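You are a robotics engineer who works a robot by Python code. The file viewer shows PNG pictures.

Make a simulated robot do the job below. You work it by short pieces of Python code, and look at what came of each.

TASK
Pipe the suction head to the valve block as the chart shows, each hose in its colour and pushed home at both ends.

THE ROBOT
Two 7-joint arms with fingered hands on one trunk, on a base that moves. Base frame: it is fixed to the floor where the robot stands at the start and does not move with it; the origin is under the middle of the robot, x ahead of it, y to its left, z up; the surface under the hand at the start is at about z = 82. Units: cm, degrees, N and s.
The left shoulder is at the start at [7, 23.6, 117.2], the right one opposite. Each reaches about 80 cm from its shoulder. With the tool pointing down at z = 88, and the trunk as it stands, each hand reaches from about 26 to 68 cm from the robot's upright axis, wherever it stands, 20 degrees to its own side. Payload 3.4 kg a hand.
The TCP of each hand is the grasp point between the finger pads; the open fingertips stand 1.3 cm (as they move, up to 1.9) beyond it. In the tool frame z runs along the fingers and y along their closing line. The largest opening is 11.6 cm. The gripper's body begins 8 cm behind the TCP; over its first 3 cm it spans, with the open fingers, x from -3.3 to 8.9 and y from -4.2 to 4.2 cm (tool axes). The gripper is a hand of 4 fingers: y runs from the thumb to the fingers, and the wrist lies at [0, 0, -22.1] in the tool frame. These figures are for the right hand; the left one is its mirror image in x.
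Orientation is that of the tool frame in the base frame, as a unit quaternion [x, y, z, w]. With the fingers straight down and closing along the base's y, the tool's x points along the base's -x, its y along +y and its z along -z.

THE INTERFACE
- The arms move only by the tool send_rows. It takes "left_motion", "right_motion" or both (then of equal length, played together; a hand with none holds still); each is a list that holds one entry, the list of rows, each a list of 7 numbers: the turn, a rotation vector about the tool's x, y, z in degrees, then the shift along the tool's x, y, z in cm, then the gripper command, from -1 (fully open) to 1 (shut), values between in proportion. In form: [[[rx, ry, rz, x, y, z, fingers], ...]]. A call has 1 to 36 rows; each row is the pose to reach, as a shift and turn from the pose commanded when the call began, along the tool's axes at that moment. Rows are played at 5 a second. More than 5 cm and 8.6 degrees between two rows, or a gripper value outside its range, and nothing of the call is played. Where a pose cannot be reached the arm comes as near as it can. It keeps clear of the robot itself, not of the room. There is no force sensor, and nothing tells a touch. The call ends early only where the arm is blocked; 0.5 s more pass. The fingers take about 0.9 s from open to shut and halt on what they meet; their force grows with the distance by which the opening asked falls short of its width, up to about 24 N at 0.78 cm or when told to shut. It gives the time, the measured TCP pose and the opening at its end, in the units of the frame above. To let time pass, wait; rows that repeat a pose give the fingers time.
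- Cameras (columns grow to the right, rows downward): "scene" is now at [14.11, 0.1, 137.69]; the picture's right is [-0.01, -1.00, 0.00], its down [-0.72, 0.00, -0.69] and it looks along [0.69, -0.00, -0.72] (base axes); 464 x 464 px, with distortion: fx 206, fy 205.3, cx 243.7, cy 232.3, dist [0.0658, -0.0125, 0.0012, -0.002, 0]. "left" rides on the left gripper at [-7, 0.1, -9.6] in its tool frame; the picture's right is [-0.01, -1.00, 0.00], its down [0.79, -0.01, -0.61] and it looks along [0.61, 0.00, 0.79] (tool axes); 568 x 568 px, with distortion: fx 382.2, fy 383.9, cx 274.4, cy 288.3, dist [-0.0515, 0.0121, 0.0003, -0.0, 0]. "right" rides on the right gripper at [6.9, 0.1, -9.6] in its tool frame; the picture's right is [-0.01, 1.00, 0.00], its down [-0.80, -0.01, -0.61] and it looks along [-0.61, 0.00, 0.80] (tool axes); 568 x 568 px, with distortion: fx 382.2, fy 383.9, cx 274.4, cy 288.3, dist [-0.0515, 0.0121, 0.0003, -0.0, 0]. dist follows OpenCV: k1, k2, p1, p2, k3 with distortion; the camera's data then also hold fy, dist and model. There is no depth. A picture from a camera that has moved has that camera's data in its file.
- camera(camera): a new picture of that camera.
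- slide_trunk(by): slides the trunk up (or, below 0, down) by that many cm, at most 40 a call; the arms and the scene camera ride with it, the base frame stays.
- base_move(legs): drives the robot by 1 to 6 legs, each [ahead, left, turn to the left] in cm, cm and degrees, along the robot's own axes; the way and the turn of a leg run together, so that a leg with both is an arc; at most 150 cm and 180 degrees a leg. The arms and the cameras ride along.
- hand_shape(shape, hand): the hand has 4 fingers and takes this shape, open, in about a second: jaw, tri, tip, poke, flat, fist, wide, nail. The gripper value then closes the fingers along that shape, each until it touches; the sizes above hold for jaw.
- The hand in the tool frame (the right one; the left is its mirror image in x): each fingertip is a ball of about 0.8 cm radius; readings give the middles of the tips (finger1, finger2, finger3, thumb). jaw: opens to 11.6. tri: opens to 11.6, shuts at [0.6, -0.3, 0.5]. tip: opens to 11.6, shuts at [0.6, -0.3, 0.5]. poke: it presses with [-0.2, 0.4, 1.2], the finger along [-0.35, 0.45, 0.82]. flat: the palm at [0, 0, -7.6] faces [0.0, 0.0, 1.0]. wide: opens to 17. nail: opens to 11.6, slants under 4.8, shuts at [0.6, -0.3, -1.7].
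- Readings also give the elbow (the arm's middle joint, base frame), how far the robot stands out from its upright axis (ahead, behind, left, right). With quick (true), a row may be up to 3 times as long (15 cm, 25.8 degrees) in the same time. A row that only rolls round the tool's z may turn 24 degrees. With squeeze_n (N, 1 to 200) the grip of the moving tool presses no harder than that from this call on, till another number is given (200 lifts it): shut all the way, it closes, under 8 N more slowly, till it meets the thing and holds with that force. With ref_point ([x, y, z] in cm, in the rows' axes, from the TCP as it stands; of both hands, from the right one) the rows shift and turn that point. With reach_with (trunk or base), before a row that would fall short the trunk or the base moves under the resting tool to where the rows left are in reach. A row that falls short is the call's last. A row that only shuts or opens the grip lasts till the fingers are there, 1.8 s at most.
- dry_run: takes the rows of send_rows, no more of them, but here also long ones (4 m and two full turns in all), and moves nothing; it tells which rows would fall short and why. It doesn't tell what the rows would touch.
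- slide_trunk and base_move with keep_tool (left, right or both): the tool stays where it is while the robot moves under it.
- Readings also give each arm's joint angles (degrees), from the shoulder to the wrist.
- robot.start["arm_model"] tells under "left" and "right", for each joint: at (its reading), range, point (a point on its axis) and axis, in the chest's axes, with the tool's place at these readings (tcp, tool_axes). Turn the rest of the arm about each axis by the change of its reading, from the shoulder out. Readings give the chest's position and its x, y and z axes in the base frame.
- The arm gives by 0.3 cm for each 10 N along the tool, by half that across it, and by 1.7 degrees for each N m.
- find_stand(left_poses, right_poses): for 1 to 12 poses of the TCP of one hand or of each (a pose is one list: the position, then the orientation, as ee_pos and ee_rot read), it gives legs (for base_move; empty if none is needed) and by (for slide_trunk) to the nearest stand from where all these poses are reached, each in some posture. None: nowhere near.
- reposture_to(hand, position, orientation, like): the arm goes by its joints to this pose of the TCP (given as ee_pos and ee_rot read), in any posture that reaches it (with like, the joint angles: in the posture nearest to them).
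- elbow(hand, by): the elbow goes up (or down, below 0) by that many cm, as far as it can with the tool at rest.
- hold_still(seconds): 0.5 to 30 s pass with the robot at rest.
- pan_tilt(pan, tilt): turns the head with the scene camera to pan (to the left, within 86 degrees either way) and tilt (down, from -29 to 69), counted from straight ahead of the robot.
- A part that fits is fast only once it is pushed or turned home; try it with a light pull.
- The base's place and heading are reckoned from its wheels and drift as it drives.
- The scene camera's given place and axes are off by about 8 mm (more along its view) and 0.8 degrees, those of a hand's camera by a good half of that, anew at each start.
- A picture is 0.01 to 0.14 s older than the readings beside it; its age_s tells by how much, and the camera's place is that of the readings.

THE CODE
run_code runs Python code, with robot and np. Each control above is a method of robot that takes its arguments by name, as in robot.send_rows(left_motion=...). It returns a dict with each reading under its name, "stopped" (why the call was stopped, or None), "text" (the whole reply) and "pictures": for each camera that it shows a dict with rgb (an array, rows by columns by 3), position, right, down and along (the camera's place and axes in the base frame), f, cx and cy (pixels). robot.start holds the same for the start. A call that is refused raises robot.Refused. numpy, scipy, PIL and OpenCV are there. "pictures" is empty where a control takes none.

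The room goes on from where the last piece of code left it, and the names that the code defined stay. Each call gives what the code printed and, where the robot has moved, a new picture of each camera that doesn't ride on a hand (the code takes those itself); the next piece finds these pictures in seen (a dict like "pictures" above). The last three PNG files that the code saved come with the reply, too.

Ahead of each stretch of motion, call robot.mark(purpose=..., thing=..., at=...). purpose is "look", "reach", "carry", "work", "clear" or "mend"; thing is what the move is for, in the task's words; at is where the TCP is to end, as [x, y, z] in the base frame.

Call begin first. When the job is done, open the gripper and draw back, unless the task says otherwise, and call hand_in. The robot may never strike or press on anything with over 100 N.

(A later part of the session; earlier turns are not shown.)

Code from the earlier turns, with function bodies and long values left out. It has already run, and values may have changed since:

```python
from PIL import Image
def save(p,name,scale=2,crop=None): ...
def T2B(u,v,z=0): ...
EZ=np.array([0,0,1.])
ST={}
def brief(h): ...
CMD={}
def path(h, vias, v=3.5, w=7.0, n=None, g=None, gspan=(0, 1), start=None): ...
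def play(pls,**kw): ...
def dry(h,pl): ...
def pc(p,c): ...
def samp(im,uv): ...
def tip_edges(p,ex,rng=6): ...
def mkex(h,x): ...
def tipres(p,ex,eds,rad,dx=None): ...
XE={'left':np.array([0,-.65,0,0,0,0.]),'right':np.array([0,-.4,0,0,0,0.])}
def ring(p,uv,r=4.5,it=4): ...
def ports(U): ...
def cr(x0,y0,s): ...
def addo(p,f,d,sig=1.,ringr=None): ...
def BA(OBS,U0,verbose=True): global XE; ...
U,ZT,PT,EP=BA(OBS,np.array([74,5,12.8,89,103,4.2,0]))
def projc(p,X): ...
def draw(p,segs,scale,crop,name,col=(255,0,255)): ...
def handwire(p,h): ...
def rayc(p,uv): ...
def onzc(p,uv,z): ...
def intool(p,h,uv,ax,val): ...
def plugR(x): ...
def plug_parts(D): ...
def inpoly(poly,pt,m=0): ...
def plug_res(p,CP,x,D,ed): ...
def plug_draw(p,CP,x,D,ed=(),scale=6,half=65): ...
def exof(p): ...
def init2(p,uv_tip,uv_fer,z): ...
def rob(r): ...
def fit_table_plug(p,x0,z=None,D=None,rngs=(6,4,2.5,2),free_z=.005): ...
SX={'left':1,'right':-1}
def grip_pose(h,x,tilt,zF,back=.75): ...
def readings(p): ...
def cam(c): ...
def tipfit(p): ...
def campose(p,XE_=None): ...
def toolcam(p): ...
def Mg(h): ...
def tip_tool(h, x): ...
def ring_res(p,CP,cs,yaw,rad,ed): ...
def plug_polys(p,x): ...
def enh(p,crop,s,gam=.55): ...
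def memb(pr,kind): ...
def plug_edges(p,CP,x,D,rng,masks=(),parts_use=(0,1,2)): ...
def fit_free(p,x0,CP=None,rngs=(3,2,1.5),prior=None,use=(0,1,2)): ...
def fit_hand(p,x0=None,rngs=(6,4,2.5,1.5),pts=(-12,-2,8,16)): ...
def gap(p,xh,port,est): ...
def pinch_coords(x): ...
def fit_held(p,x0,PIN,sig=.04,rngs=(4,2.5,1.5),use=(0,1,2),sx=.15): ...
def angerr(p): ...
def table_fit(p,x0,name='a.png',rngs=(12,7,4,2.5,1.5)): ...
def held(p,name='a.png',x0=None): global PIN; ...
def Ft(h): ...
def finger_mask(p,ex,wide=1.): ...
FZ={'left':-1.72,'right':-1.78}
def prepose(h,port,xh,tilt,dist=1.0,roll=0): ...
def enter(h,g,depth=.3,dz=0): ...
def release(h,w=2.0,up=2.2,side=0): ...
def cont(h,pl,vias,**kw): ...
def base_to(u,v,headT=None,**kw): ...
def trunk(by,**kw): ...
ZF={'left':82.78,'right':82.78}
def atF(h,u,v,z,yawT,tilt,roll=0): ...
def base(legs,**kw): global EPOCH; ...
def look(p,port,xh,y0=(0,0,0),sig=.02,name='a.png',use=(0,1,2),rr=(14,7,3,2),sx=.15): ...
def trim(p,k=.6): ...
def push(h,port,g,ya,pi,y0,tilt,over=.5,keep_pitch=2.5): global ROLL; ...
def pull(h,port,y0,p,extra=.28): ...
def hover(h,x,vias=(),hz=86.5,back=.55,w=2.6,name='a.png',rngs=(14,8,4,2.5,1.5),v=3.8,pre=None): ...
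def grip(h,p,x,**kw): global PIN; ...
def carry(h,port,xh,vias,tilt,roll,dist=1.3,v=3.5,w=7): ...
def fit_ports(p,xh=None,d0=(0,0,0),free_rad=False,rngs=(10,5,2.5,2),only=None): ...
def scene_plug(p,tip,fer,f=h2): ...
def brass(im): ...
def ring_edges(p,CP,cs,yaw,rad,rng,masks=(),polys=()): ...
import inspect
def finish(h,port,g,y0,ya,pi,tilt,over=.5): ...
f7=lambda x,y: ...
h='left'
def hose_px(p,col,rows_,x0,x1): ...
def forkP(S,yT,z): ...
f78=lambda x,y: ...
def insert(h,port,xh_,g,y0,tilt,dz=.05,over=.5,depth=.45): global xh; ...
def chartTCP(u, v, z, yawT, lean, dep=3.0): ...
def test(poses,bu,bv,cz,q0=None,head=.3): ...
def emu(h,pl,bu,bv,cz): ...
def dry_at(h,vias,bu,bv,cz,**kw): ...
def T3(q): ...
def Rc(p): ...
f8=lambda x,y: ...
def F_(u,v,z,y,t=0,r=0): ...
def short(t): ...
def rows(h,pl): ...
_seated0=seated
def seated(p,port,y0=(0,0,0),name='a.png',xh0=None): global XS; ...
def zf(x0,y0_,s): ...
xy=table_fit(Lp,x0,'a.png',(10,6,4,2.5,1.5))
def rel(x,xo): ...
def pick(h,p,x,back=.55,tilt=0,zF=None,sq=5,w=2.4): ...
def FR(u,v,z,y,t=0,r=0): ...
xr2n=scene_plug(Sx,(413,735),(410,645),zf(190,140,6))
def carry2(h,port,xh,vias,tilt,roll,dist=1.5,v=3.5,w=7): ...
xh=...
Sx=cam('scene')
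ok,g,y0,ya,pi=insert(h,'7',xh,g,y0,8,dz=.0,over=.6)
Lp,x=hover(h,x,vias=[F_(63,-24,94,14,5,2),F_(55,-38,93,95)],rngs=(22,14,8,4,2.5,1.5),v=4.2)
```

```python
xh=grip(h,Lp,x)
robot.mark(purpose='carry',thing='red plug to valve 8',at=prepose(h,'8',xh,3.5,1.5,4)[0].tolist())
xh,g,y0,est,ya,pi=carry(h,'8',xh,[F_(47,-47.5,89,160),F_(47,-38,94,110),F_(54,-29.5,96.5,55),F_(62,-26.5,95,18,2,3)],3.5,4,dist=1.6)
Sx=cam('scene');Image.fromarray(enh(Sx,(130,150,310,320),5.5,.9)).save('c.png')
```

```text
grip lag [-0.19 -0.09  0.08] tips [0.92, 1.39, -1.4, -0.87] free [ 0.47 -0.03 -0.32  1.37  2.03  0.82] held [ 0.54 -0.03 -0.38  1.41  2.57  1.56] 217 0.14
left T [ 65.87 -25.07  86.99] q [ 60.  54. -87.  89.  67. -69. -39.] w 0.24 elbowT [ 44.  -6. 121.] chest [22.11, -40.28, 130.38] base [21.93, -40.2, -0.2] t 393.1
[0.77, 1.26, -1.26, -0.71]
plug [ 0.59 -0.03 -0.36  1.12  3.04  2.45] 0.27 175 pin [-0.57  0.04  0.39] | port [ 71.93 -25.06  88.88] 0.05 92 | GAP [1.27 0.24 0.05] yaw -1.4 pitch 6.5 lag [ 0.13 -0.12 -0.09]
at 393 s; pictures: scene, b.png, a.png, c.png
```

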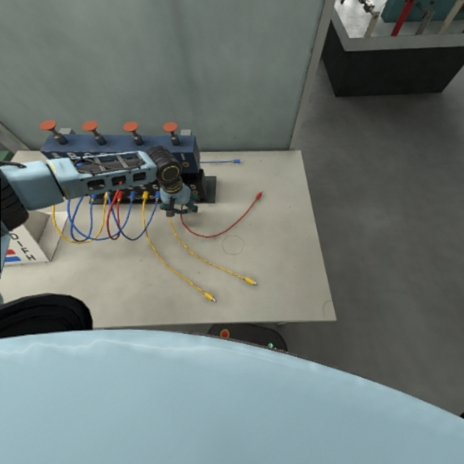

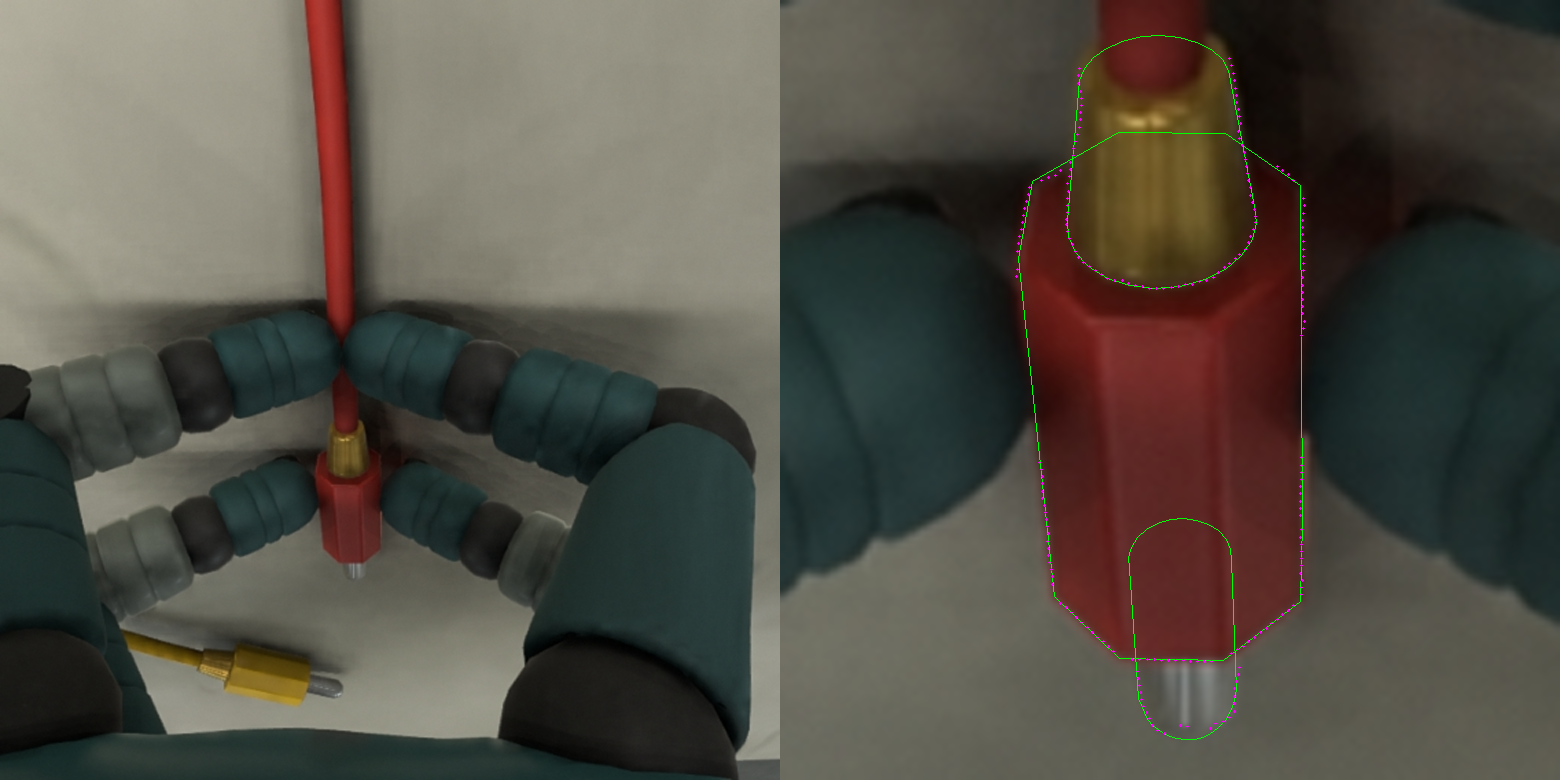

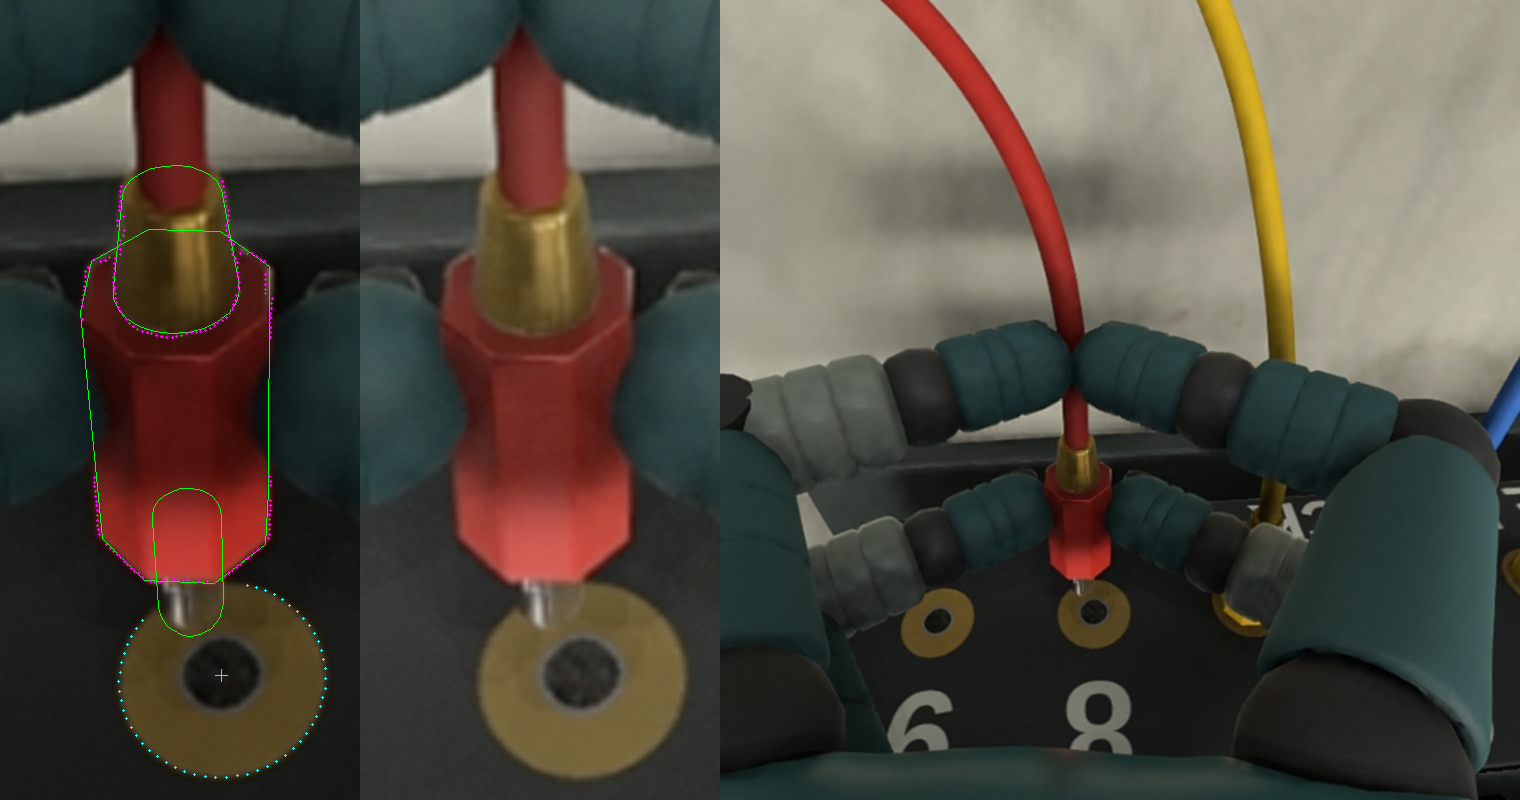

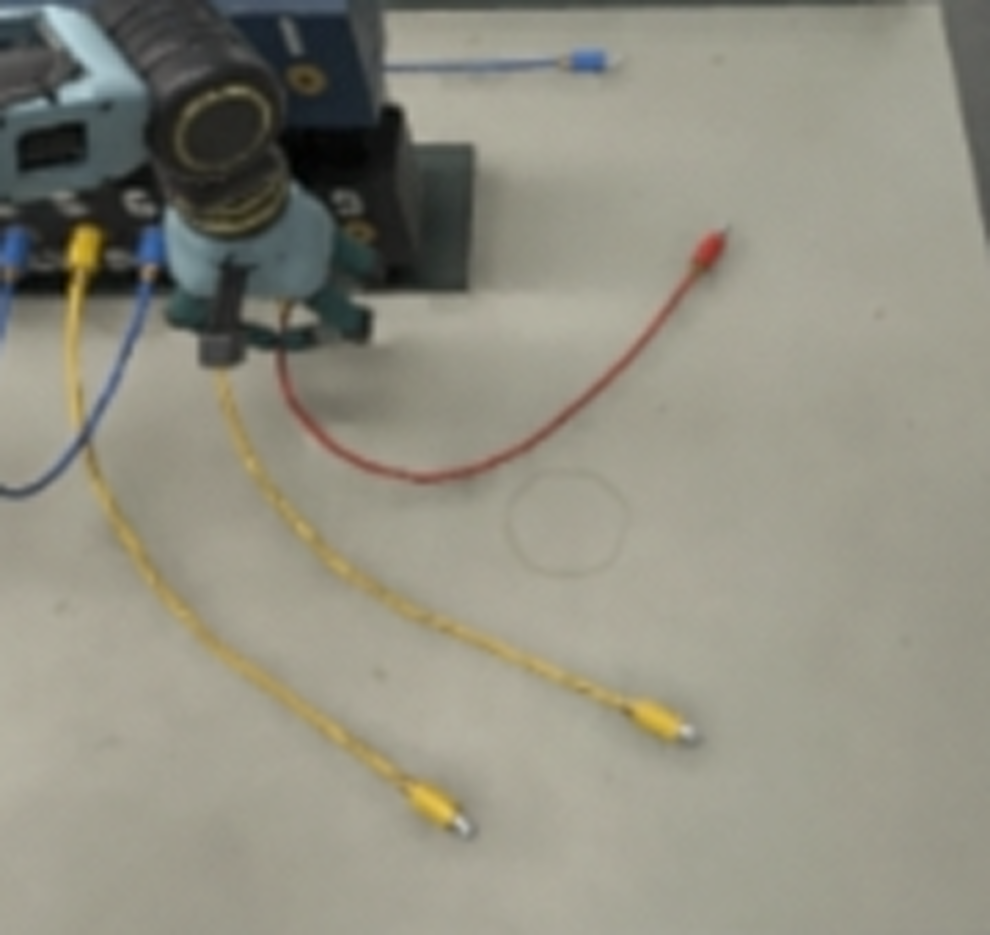

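```python
ok,g,y0,ya,pi=insert(h,'8',xh,g,y0,8,dz=.0,over=.6)
Sx=cam('scene')
```

```text
plug [ 0.51  0.   -0.36  1.94  3.62  3.95] 0.3 172 pin [-0.49  0.01  0.39] | port [ 71.97 -25.04  88.85] 0.06 53 | GAP [-0.23 -0.01 -0.06] yaw -0.6 pitch 7.1 lag [-0.14 -0.09 -0.01]
DEPTH 1.18 side -0.01 28 plug [ 0.43 -0.03 -0.38  2.4  -3.98  3.  ] 145 yaw 0.3 pitch 4.0 lag [-0.61 -0.08 -0.  ]
DEPTH 1.16 side -0.00 30 plug [ 0.54 -0.03 -0.4   2.67 -3.18  1.92] 142 yaw 0.6 pitch 4.9 lag [ 0.23 -0.08  0.02]
DONE 8
at 397 s; pictures: scene, a.png, b.png, c.png
```

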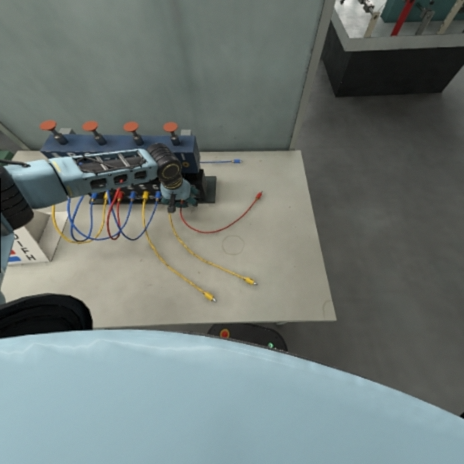

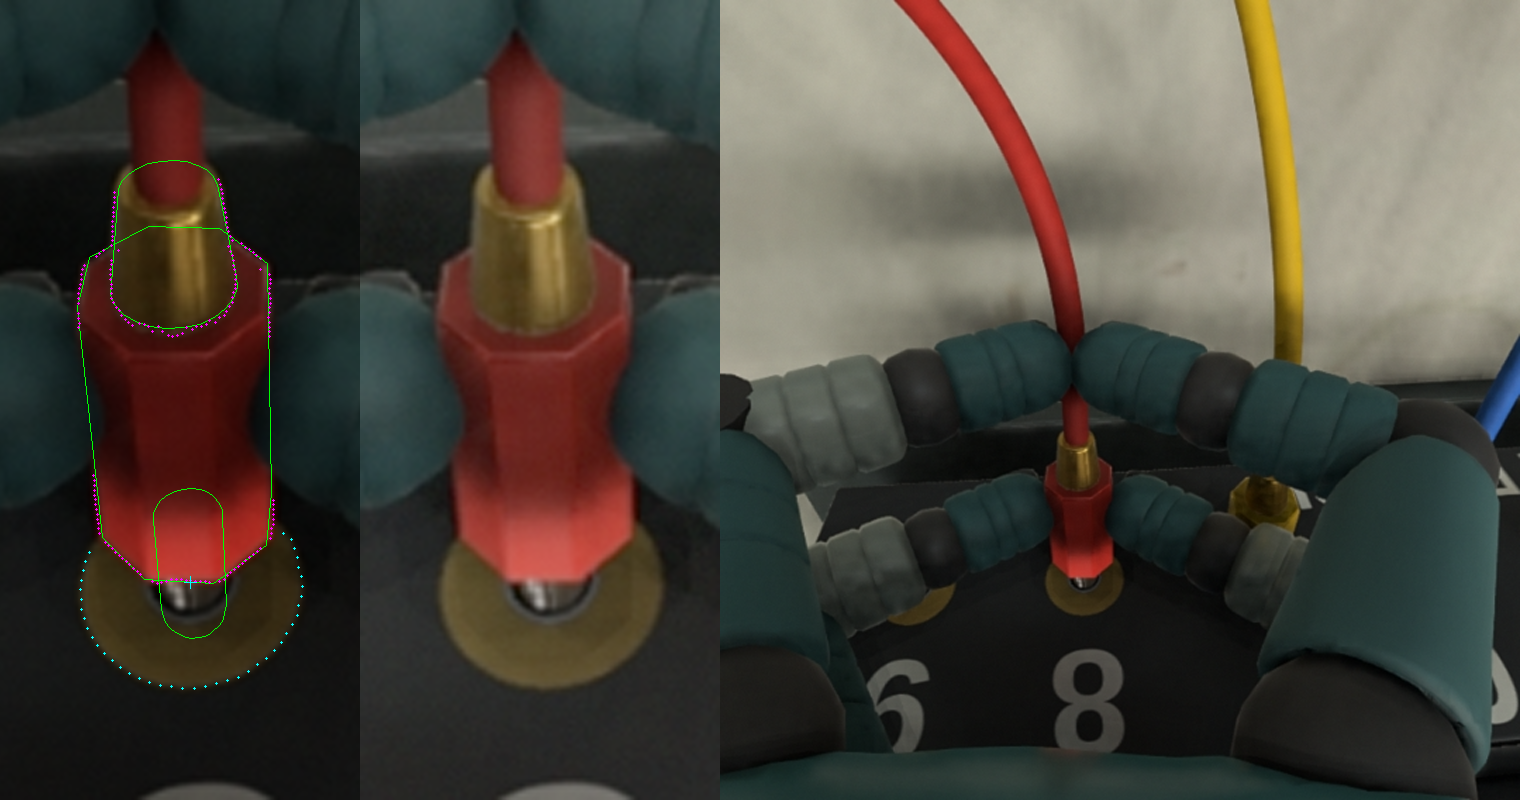

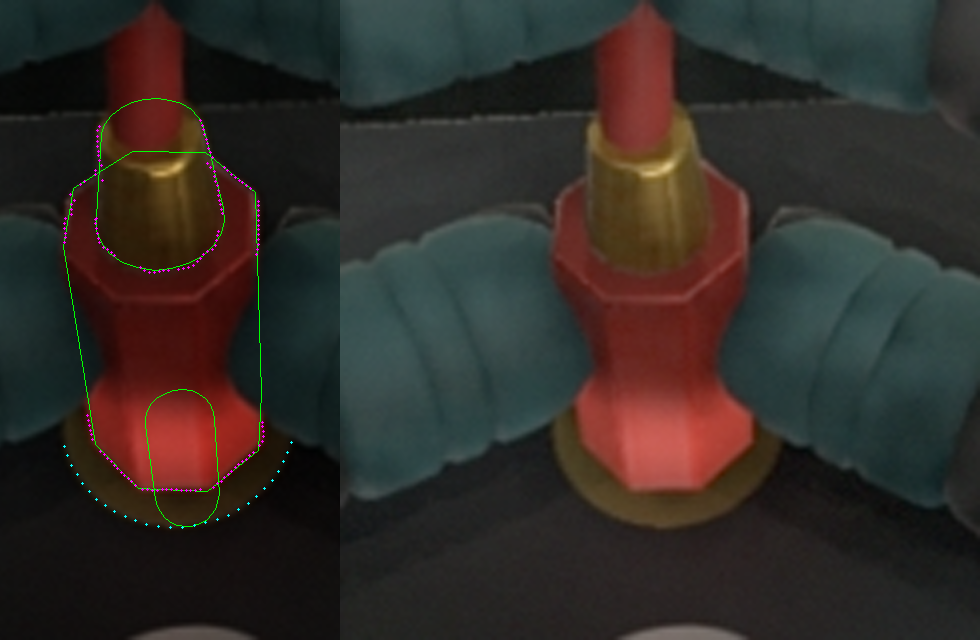

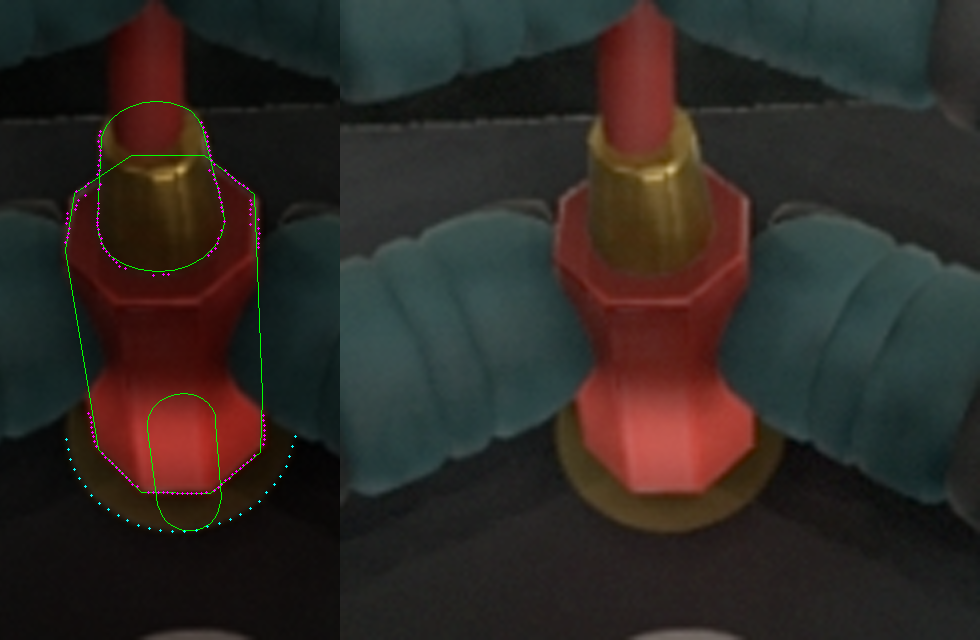

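```python
COL='yellow';x=xy.copy()
robot.mark(purpose='clear',thing='red plug in valve 8',at=(CMD[h][0]+EZ*2.2).tolist())
play({h:release(h,side=-.25)})
robot.mark(purpose='reach',thing='free plug of the yellow hose from valve 5',at=grip_pose(h,x,0,ZF[h],.55)[0].tolist())
Lp,x=hover(h,x,vias=[F_(62,-27,94.5,-12,5,2),F_(48,-31,93,-70)],rngs=(22,14,8,4,2.5,1.5),v=4.2)
Sx=cam('scene');Image.fromarray(enh(Sx,(130,150,310,320),5.5,.9)).save('c.png')
```

```text
left T [ 38.33 -33.19  84.86] q [  54.   56. -110.  132.   39.  -71. -114.] w 2.53 elbowT [ 42.  -6. 119.] chest [22.12, -40.39, 130.25] base [21.93, -40.2, -0.2] t 403.3
trim [-0.17  0.16  0.15]
plug T [ 36.87 -35.45  82.56] yawT -125.1 pitch -0.1 roll 0.6 res 0.14 205
at 403 s; pictures: scene, a.png, c.png
```

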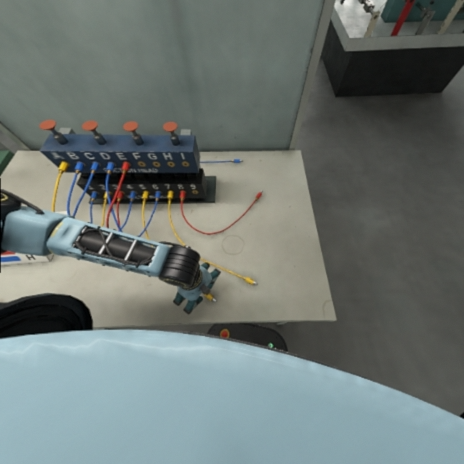

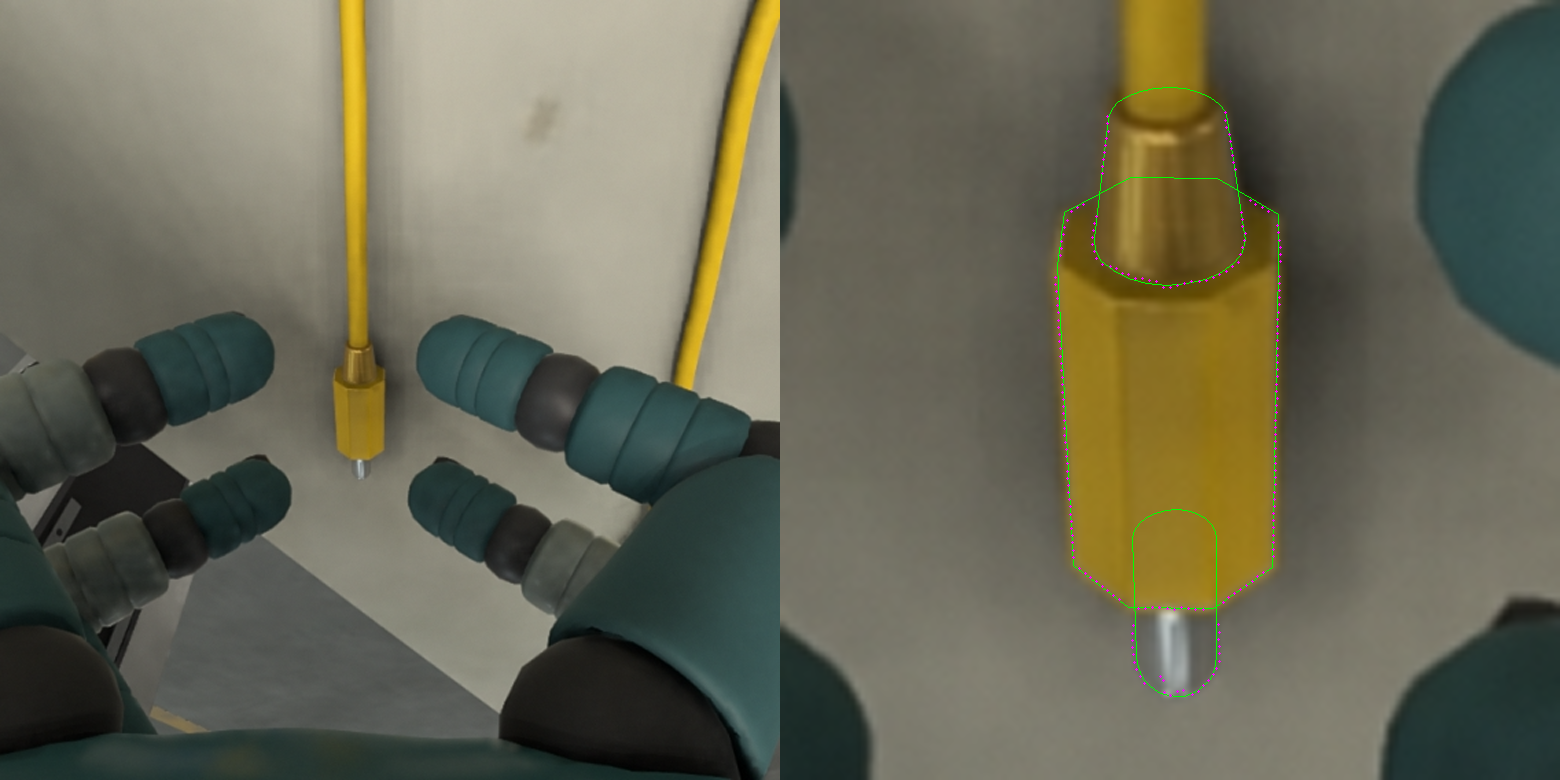

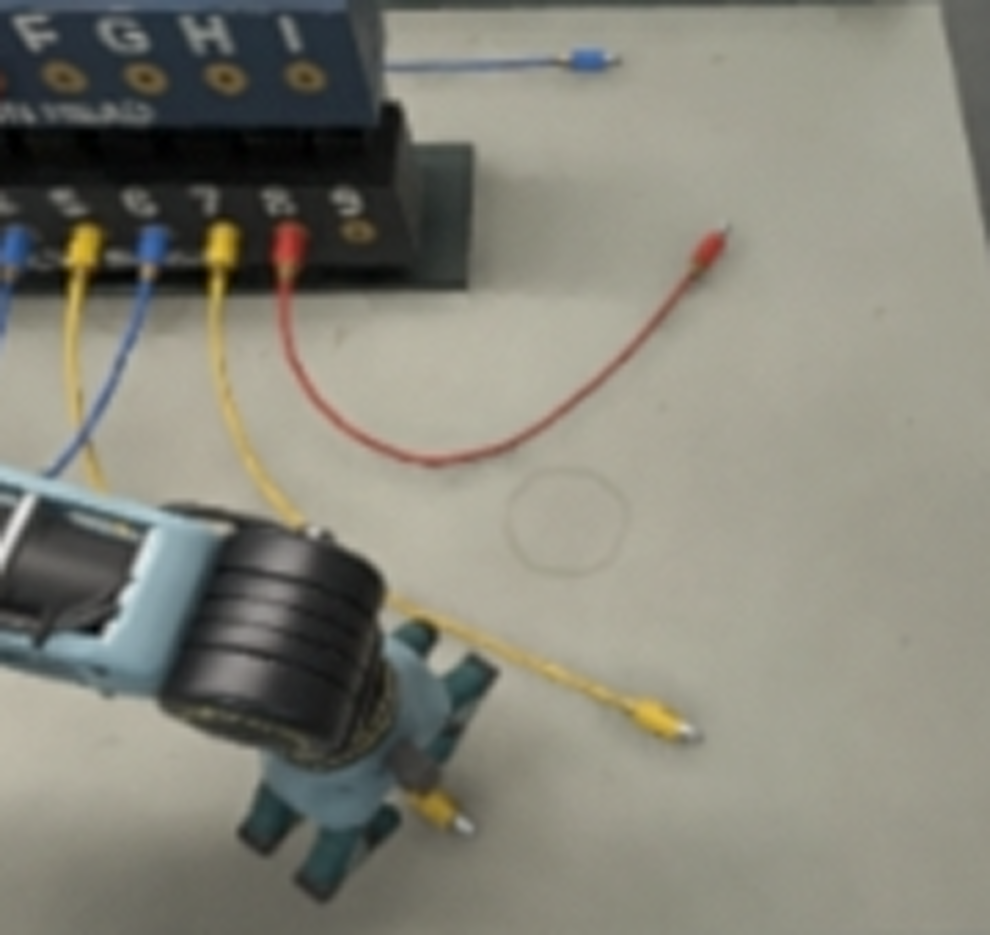

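```python
xRed=scene_plug(Sx,(728,222),(692,276),zf(130,150,5.5));xB4=scene_plug(Sx,(623,61),(558,62),zf(130,150,5.5));xY2=scene_plug(Sx,(702,738),(622,703),zf(130,150,5.5))
xh=grip(h,Lp,x)
robot.mark(purpose='carry',thing='yellow plug to port G',at=prepose(h,'G',xh,2,1.3,0)[0].tolist())
xh,g,y0,est,ya,pi=carry(h,'G',xh,[F_(41.5,-35,91,-113),F_(50,-31,102,-72),F_(59,-25,107,-28)],2,0,dist=1.5)
Sx=cam('scene');Image.fromarray(enh(Sx,(50,140,230,300),5.5,.9)).save('c.png')
```

```text
scene plug [ 75.34 -52.5   82.56] yawT -31 len 5.5
scene plug [ 94.09 -44.05  82.56] yawT -90 len 5.1
scene plug [ 41.86 -47.65  82.56] yawT -115 len 5.0
grip lag [ 0.07 -0.02  0.12] tips [0.98, 1.23, -1.34, -1.01] free [ 0.5  -0.03 -0.34  0.73 -0.12  1.41] held [ 0.58 -0.03 -0.4   0.73  0.41  2.07] 162 0.15
left T [ 65.78 -20.92 100.34] q [ 73.  69. -83. 101.  81. -80. -46.] w 0.27 elbowT [ 41.  -2. 127.] chest [22.06, -40.18, 130.16] base [21.93, -40.2, -0.2] t 410.6
[0.83, 1.35, -1.34, -0.81]
plug [ 0.55 -0.02 -0.37  0.68  2.04  4.15] 0.34 139 pin [-0.53  0.03  0.39] | port [ 71.97 -20.88 101.95] 0.03 106 | GAP [1.31 0.13 0.07] yaw -0.8 pitch 3.9 lag [ 0.09 -0.07 -0.01]
at 411 s; pictures: scene, b.png, a.png, c.png
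```

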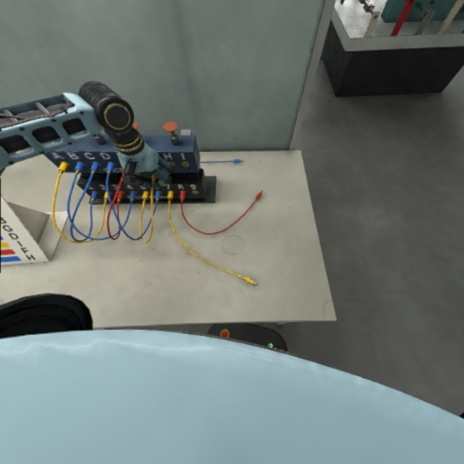

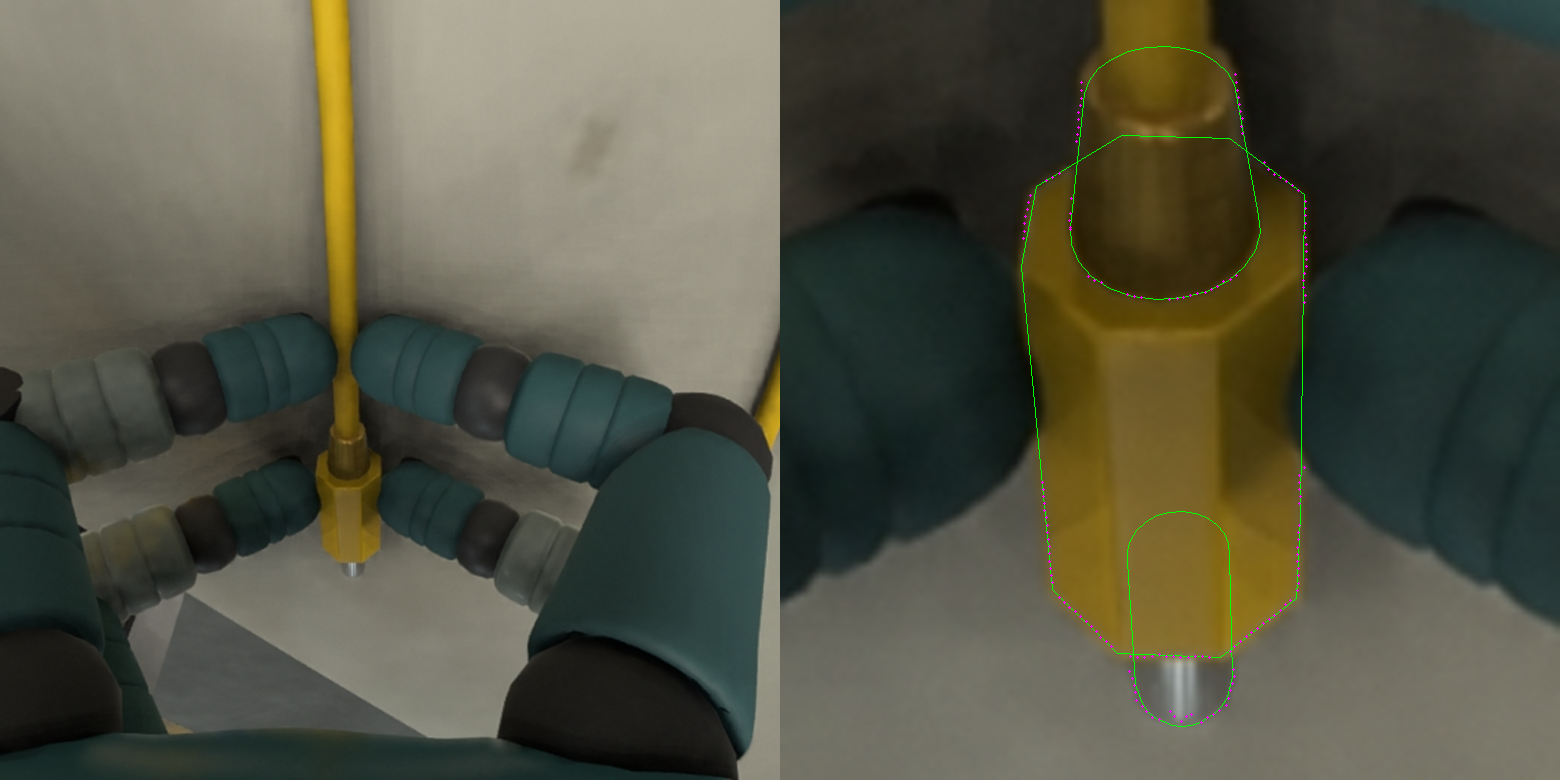

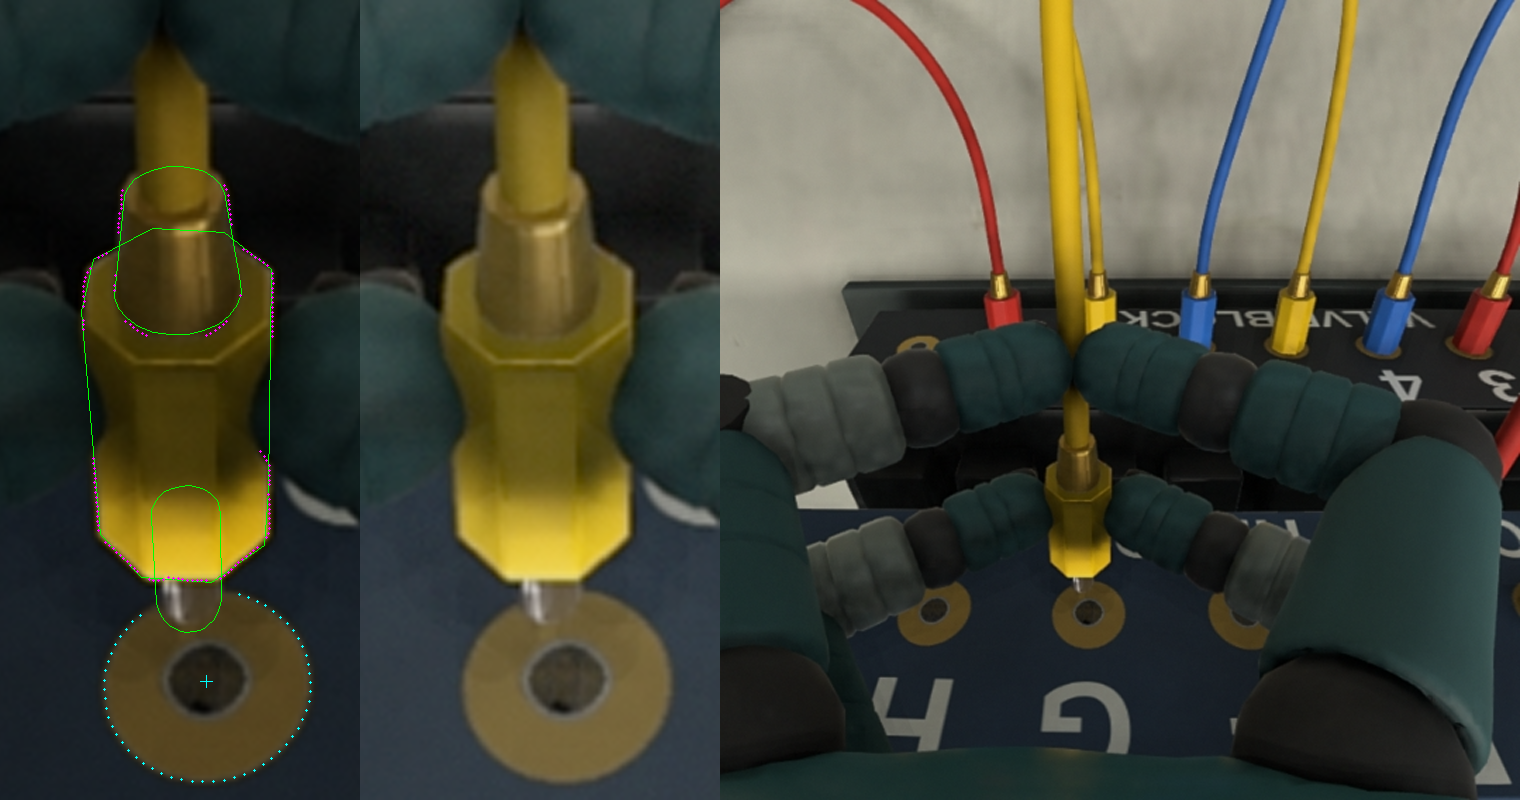

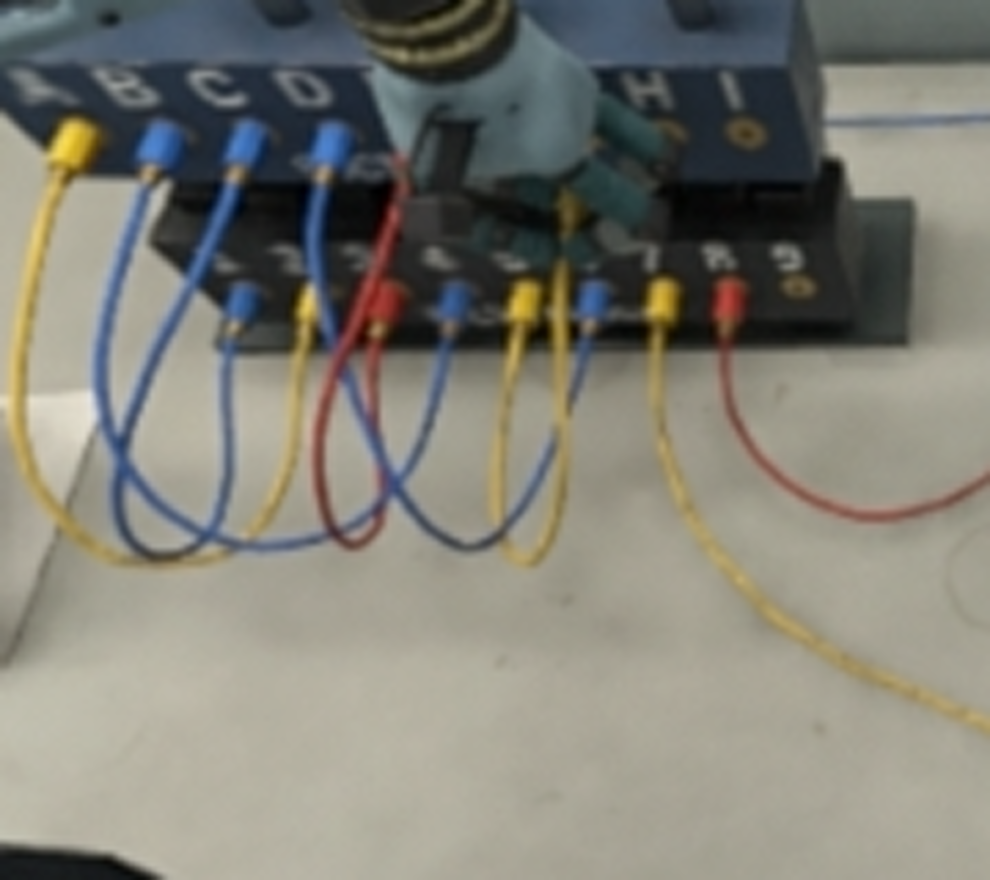

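```python
ok,g,y0,ya,pi=insert(h,'G',xh,g,y0,2,dz=-.06,over=.6,depth=.5)
```

```text
plug [ 0.53 -0.03 -0.36  0.68  2.94  4.84] 0.32 144 pin [-0.51  0.03  0.39] | port [ 72.   -20.95 101.82] 0.13 105 | GAP [-0.48 -0.02 -0.11] yaw -0.7 pitch 5.0 lag [ 0.06 -0.11 -0.05]
DEPTH 1.35 side -0.01 14 plug [ 0.52 -0.04 -0.26  3.1  16.7   5.76] 131 yaw 1.9 pitch 18.9 lag [-0.41 -0.13  0.04]
DEPTH 1.30 side 0.02 13 plug [ 0.59 -0.04 -0.24  3.1  16.8   5.1 ] 131 yaw 2.0 pitch 19.0 lag [ 0.17 -0.01 -0.08]
DONE G
at 415 s; pictures: scene, a.png, b.png, c.png
```

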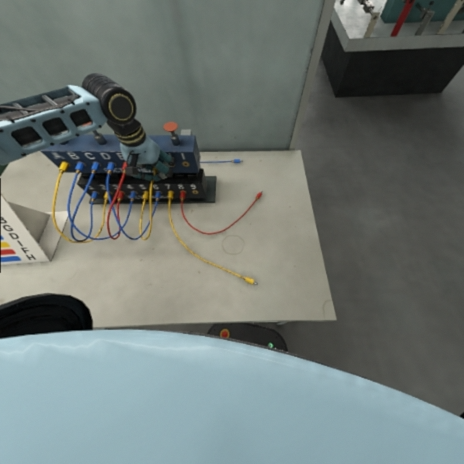

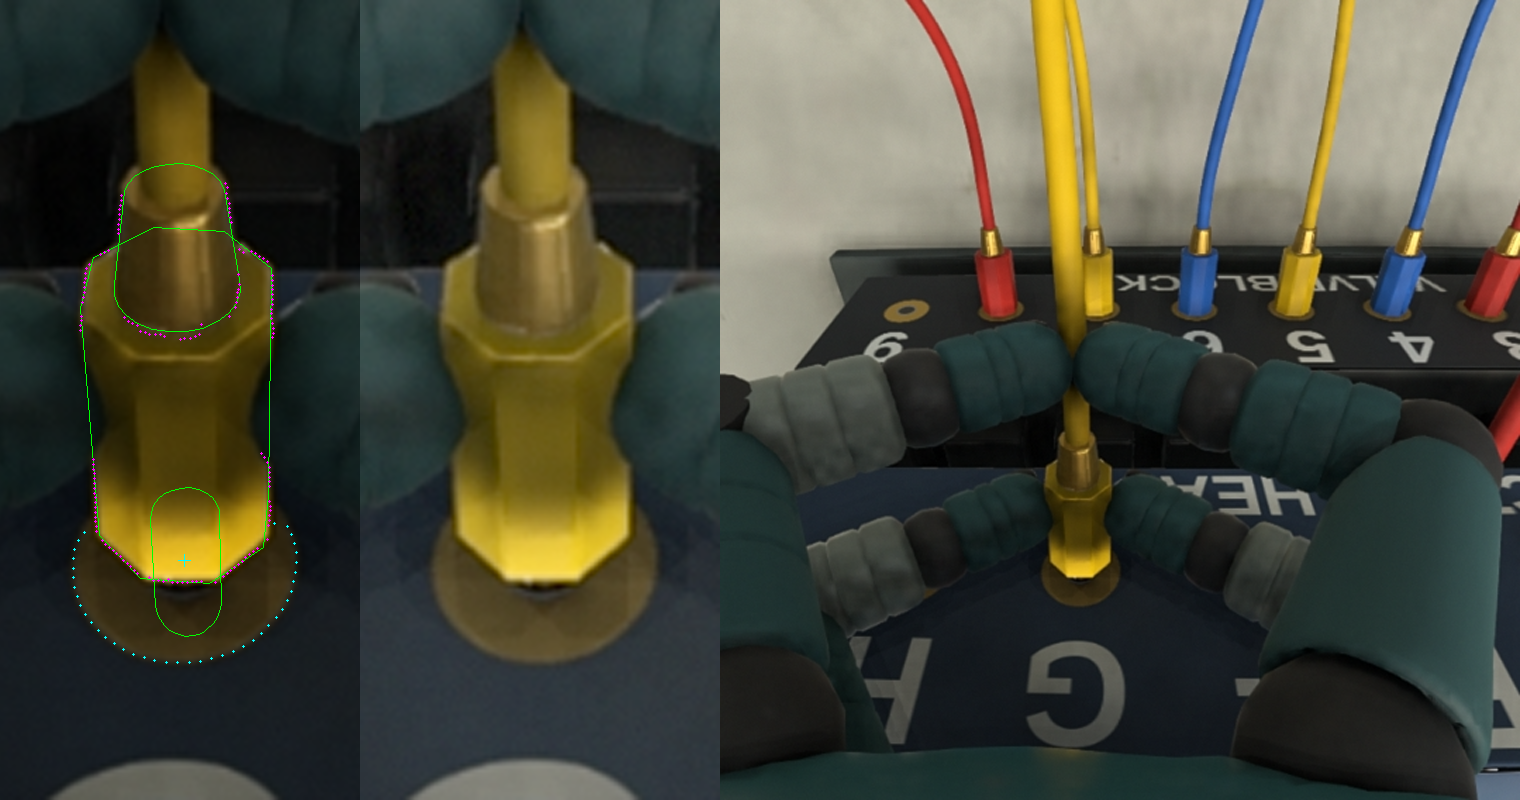

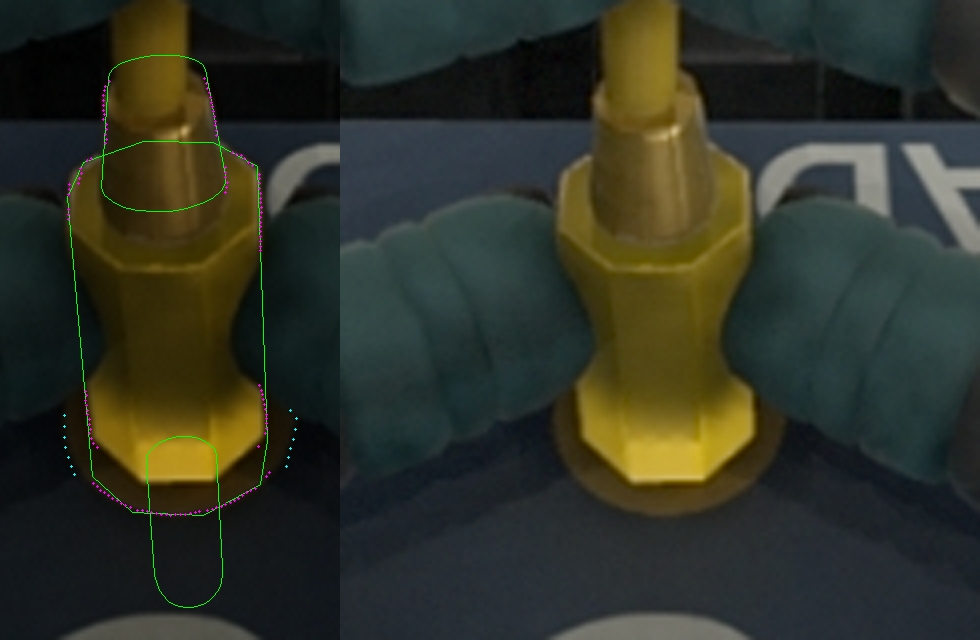

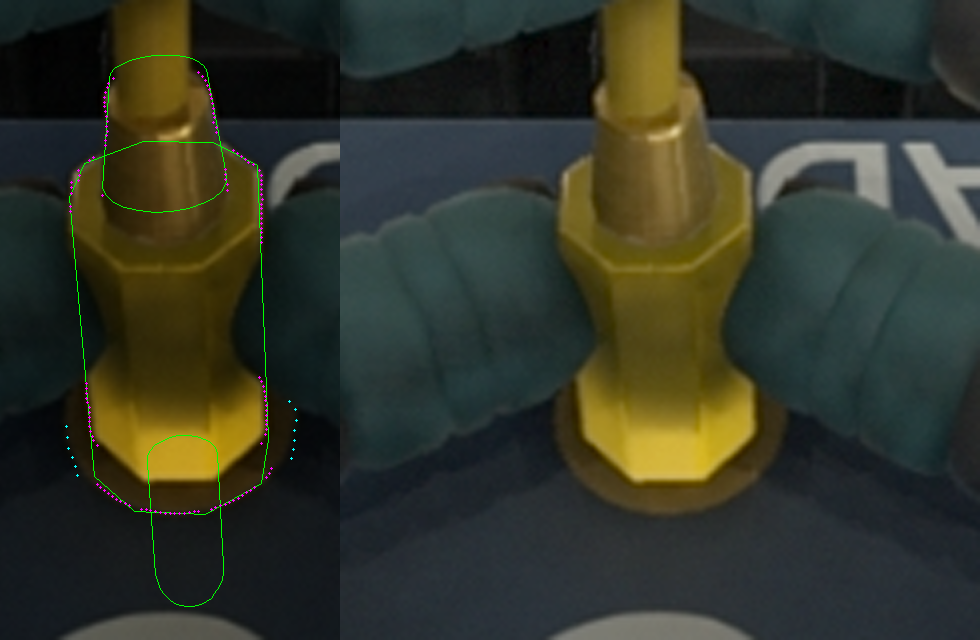

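```python
p=cam(h)
def seated2(p,port,x0):
    global fit_free
    ff=fit_free
    def f2(p,xi,CP,rngs,pr,use): return ff(p,xi,CP,(3,2,1.5),lambda y:np.r_[pr(y),(y[4]-x0[4])/1.],use)
    fit_free=f2
    try: return _seated0(p,port,y0,'a.png',x0)
    finally: fit_free=ff
seated2(p,'G',np.array([.5,-.04,-.36,1.8,0,4.]))
print(XE_ if 'XE_' in globals() else None, XE)
```

```text
DEPTH 1.17 side 0.02 34 plug [ 0.53 -0.06 -0.35  1.14  0.17  5.76] 91 yaw -0.2 pitch 2.4 lag [ 0.17 -0.01 -0.08]
None {'left': array([-0.11, -0.56,  0.07, -0.19,  0.18, -0.47]), 'right': array([ 0.26, -0.41, -0.39, -0.23,  0.08, -0.31]), 'scene': array([ 0.04,  0.06,  1.46, -0.09,  0.  ,  0.16])}
at 415 s; pictures: a.png
```

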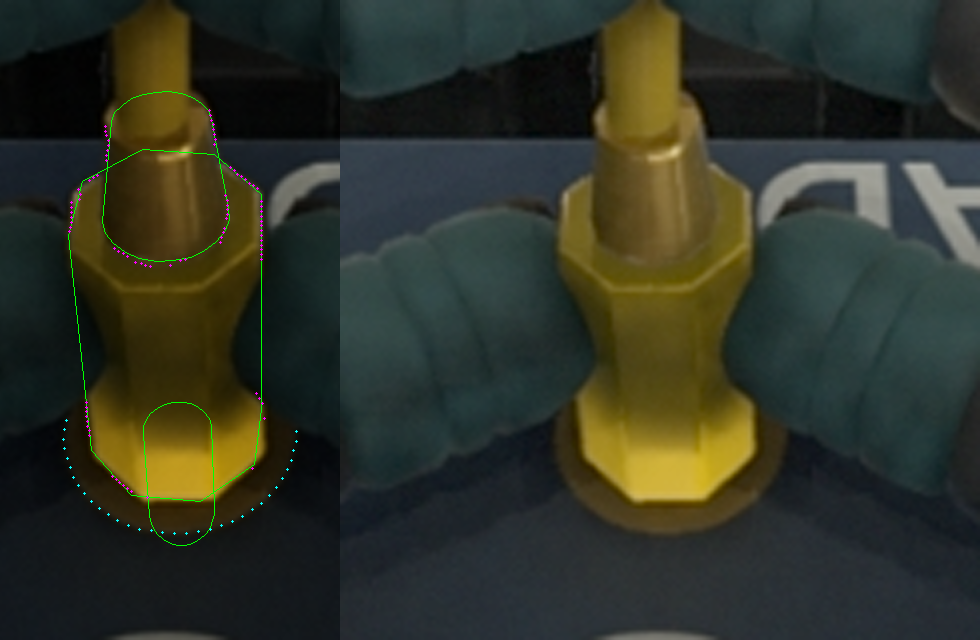

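```python
Rp=cam('right');save(Rp,'a.png',1.5)
for q in(Lp,Rp,cam('right')):
    print(q['cam']);print(np.array(q['st'][q['cam']+'_fingertips']));print(tipfit(q))
    print([np.round(tipres(q,exof(q),[e],.78).mean(),3) for e in tip_edges(q,exof(q))])
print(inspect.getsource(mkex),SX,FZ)
```

```text
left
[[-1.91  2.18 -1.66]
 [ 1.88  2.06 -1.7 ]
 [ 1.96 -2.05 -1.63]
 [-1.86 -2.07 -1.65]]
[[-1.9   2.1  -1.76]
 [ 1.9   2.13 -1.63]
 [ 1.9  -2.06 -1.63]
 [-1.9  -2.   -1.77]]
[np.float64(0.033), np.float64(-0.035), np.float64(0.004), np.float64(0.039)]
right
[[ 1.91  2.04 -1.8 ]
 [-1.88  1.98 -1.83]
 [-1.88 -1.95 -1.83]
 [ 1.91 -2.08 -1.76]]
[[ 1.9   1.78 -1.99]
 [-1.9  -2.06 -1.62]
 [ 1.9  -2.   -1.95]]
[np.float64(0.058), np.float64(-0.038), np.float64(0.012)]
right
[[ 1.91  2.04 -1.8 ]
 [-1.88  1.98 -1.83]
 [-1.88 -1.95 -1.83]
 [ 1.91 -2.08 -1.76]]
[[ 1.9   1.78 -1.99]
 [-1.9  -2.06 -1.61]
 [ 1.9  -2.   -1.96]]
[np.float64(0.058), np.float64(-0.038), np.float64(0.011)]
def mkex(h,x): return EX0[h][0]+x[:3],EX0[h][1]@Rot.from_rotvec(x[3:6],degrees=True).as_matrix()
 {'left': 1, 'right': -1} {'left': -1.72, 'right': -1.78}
at 415 s; pictures: a.png
```

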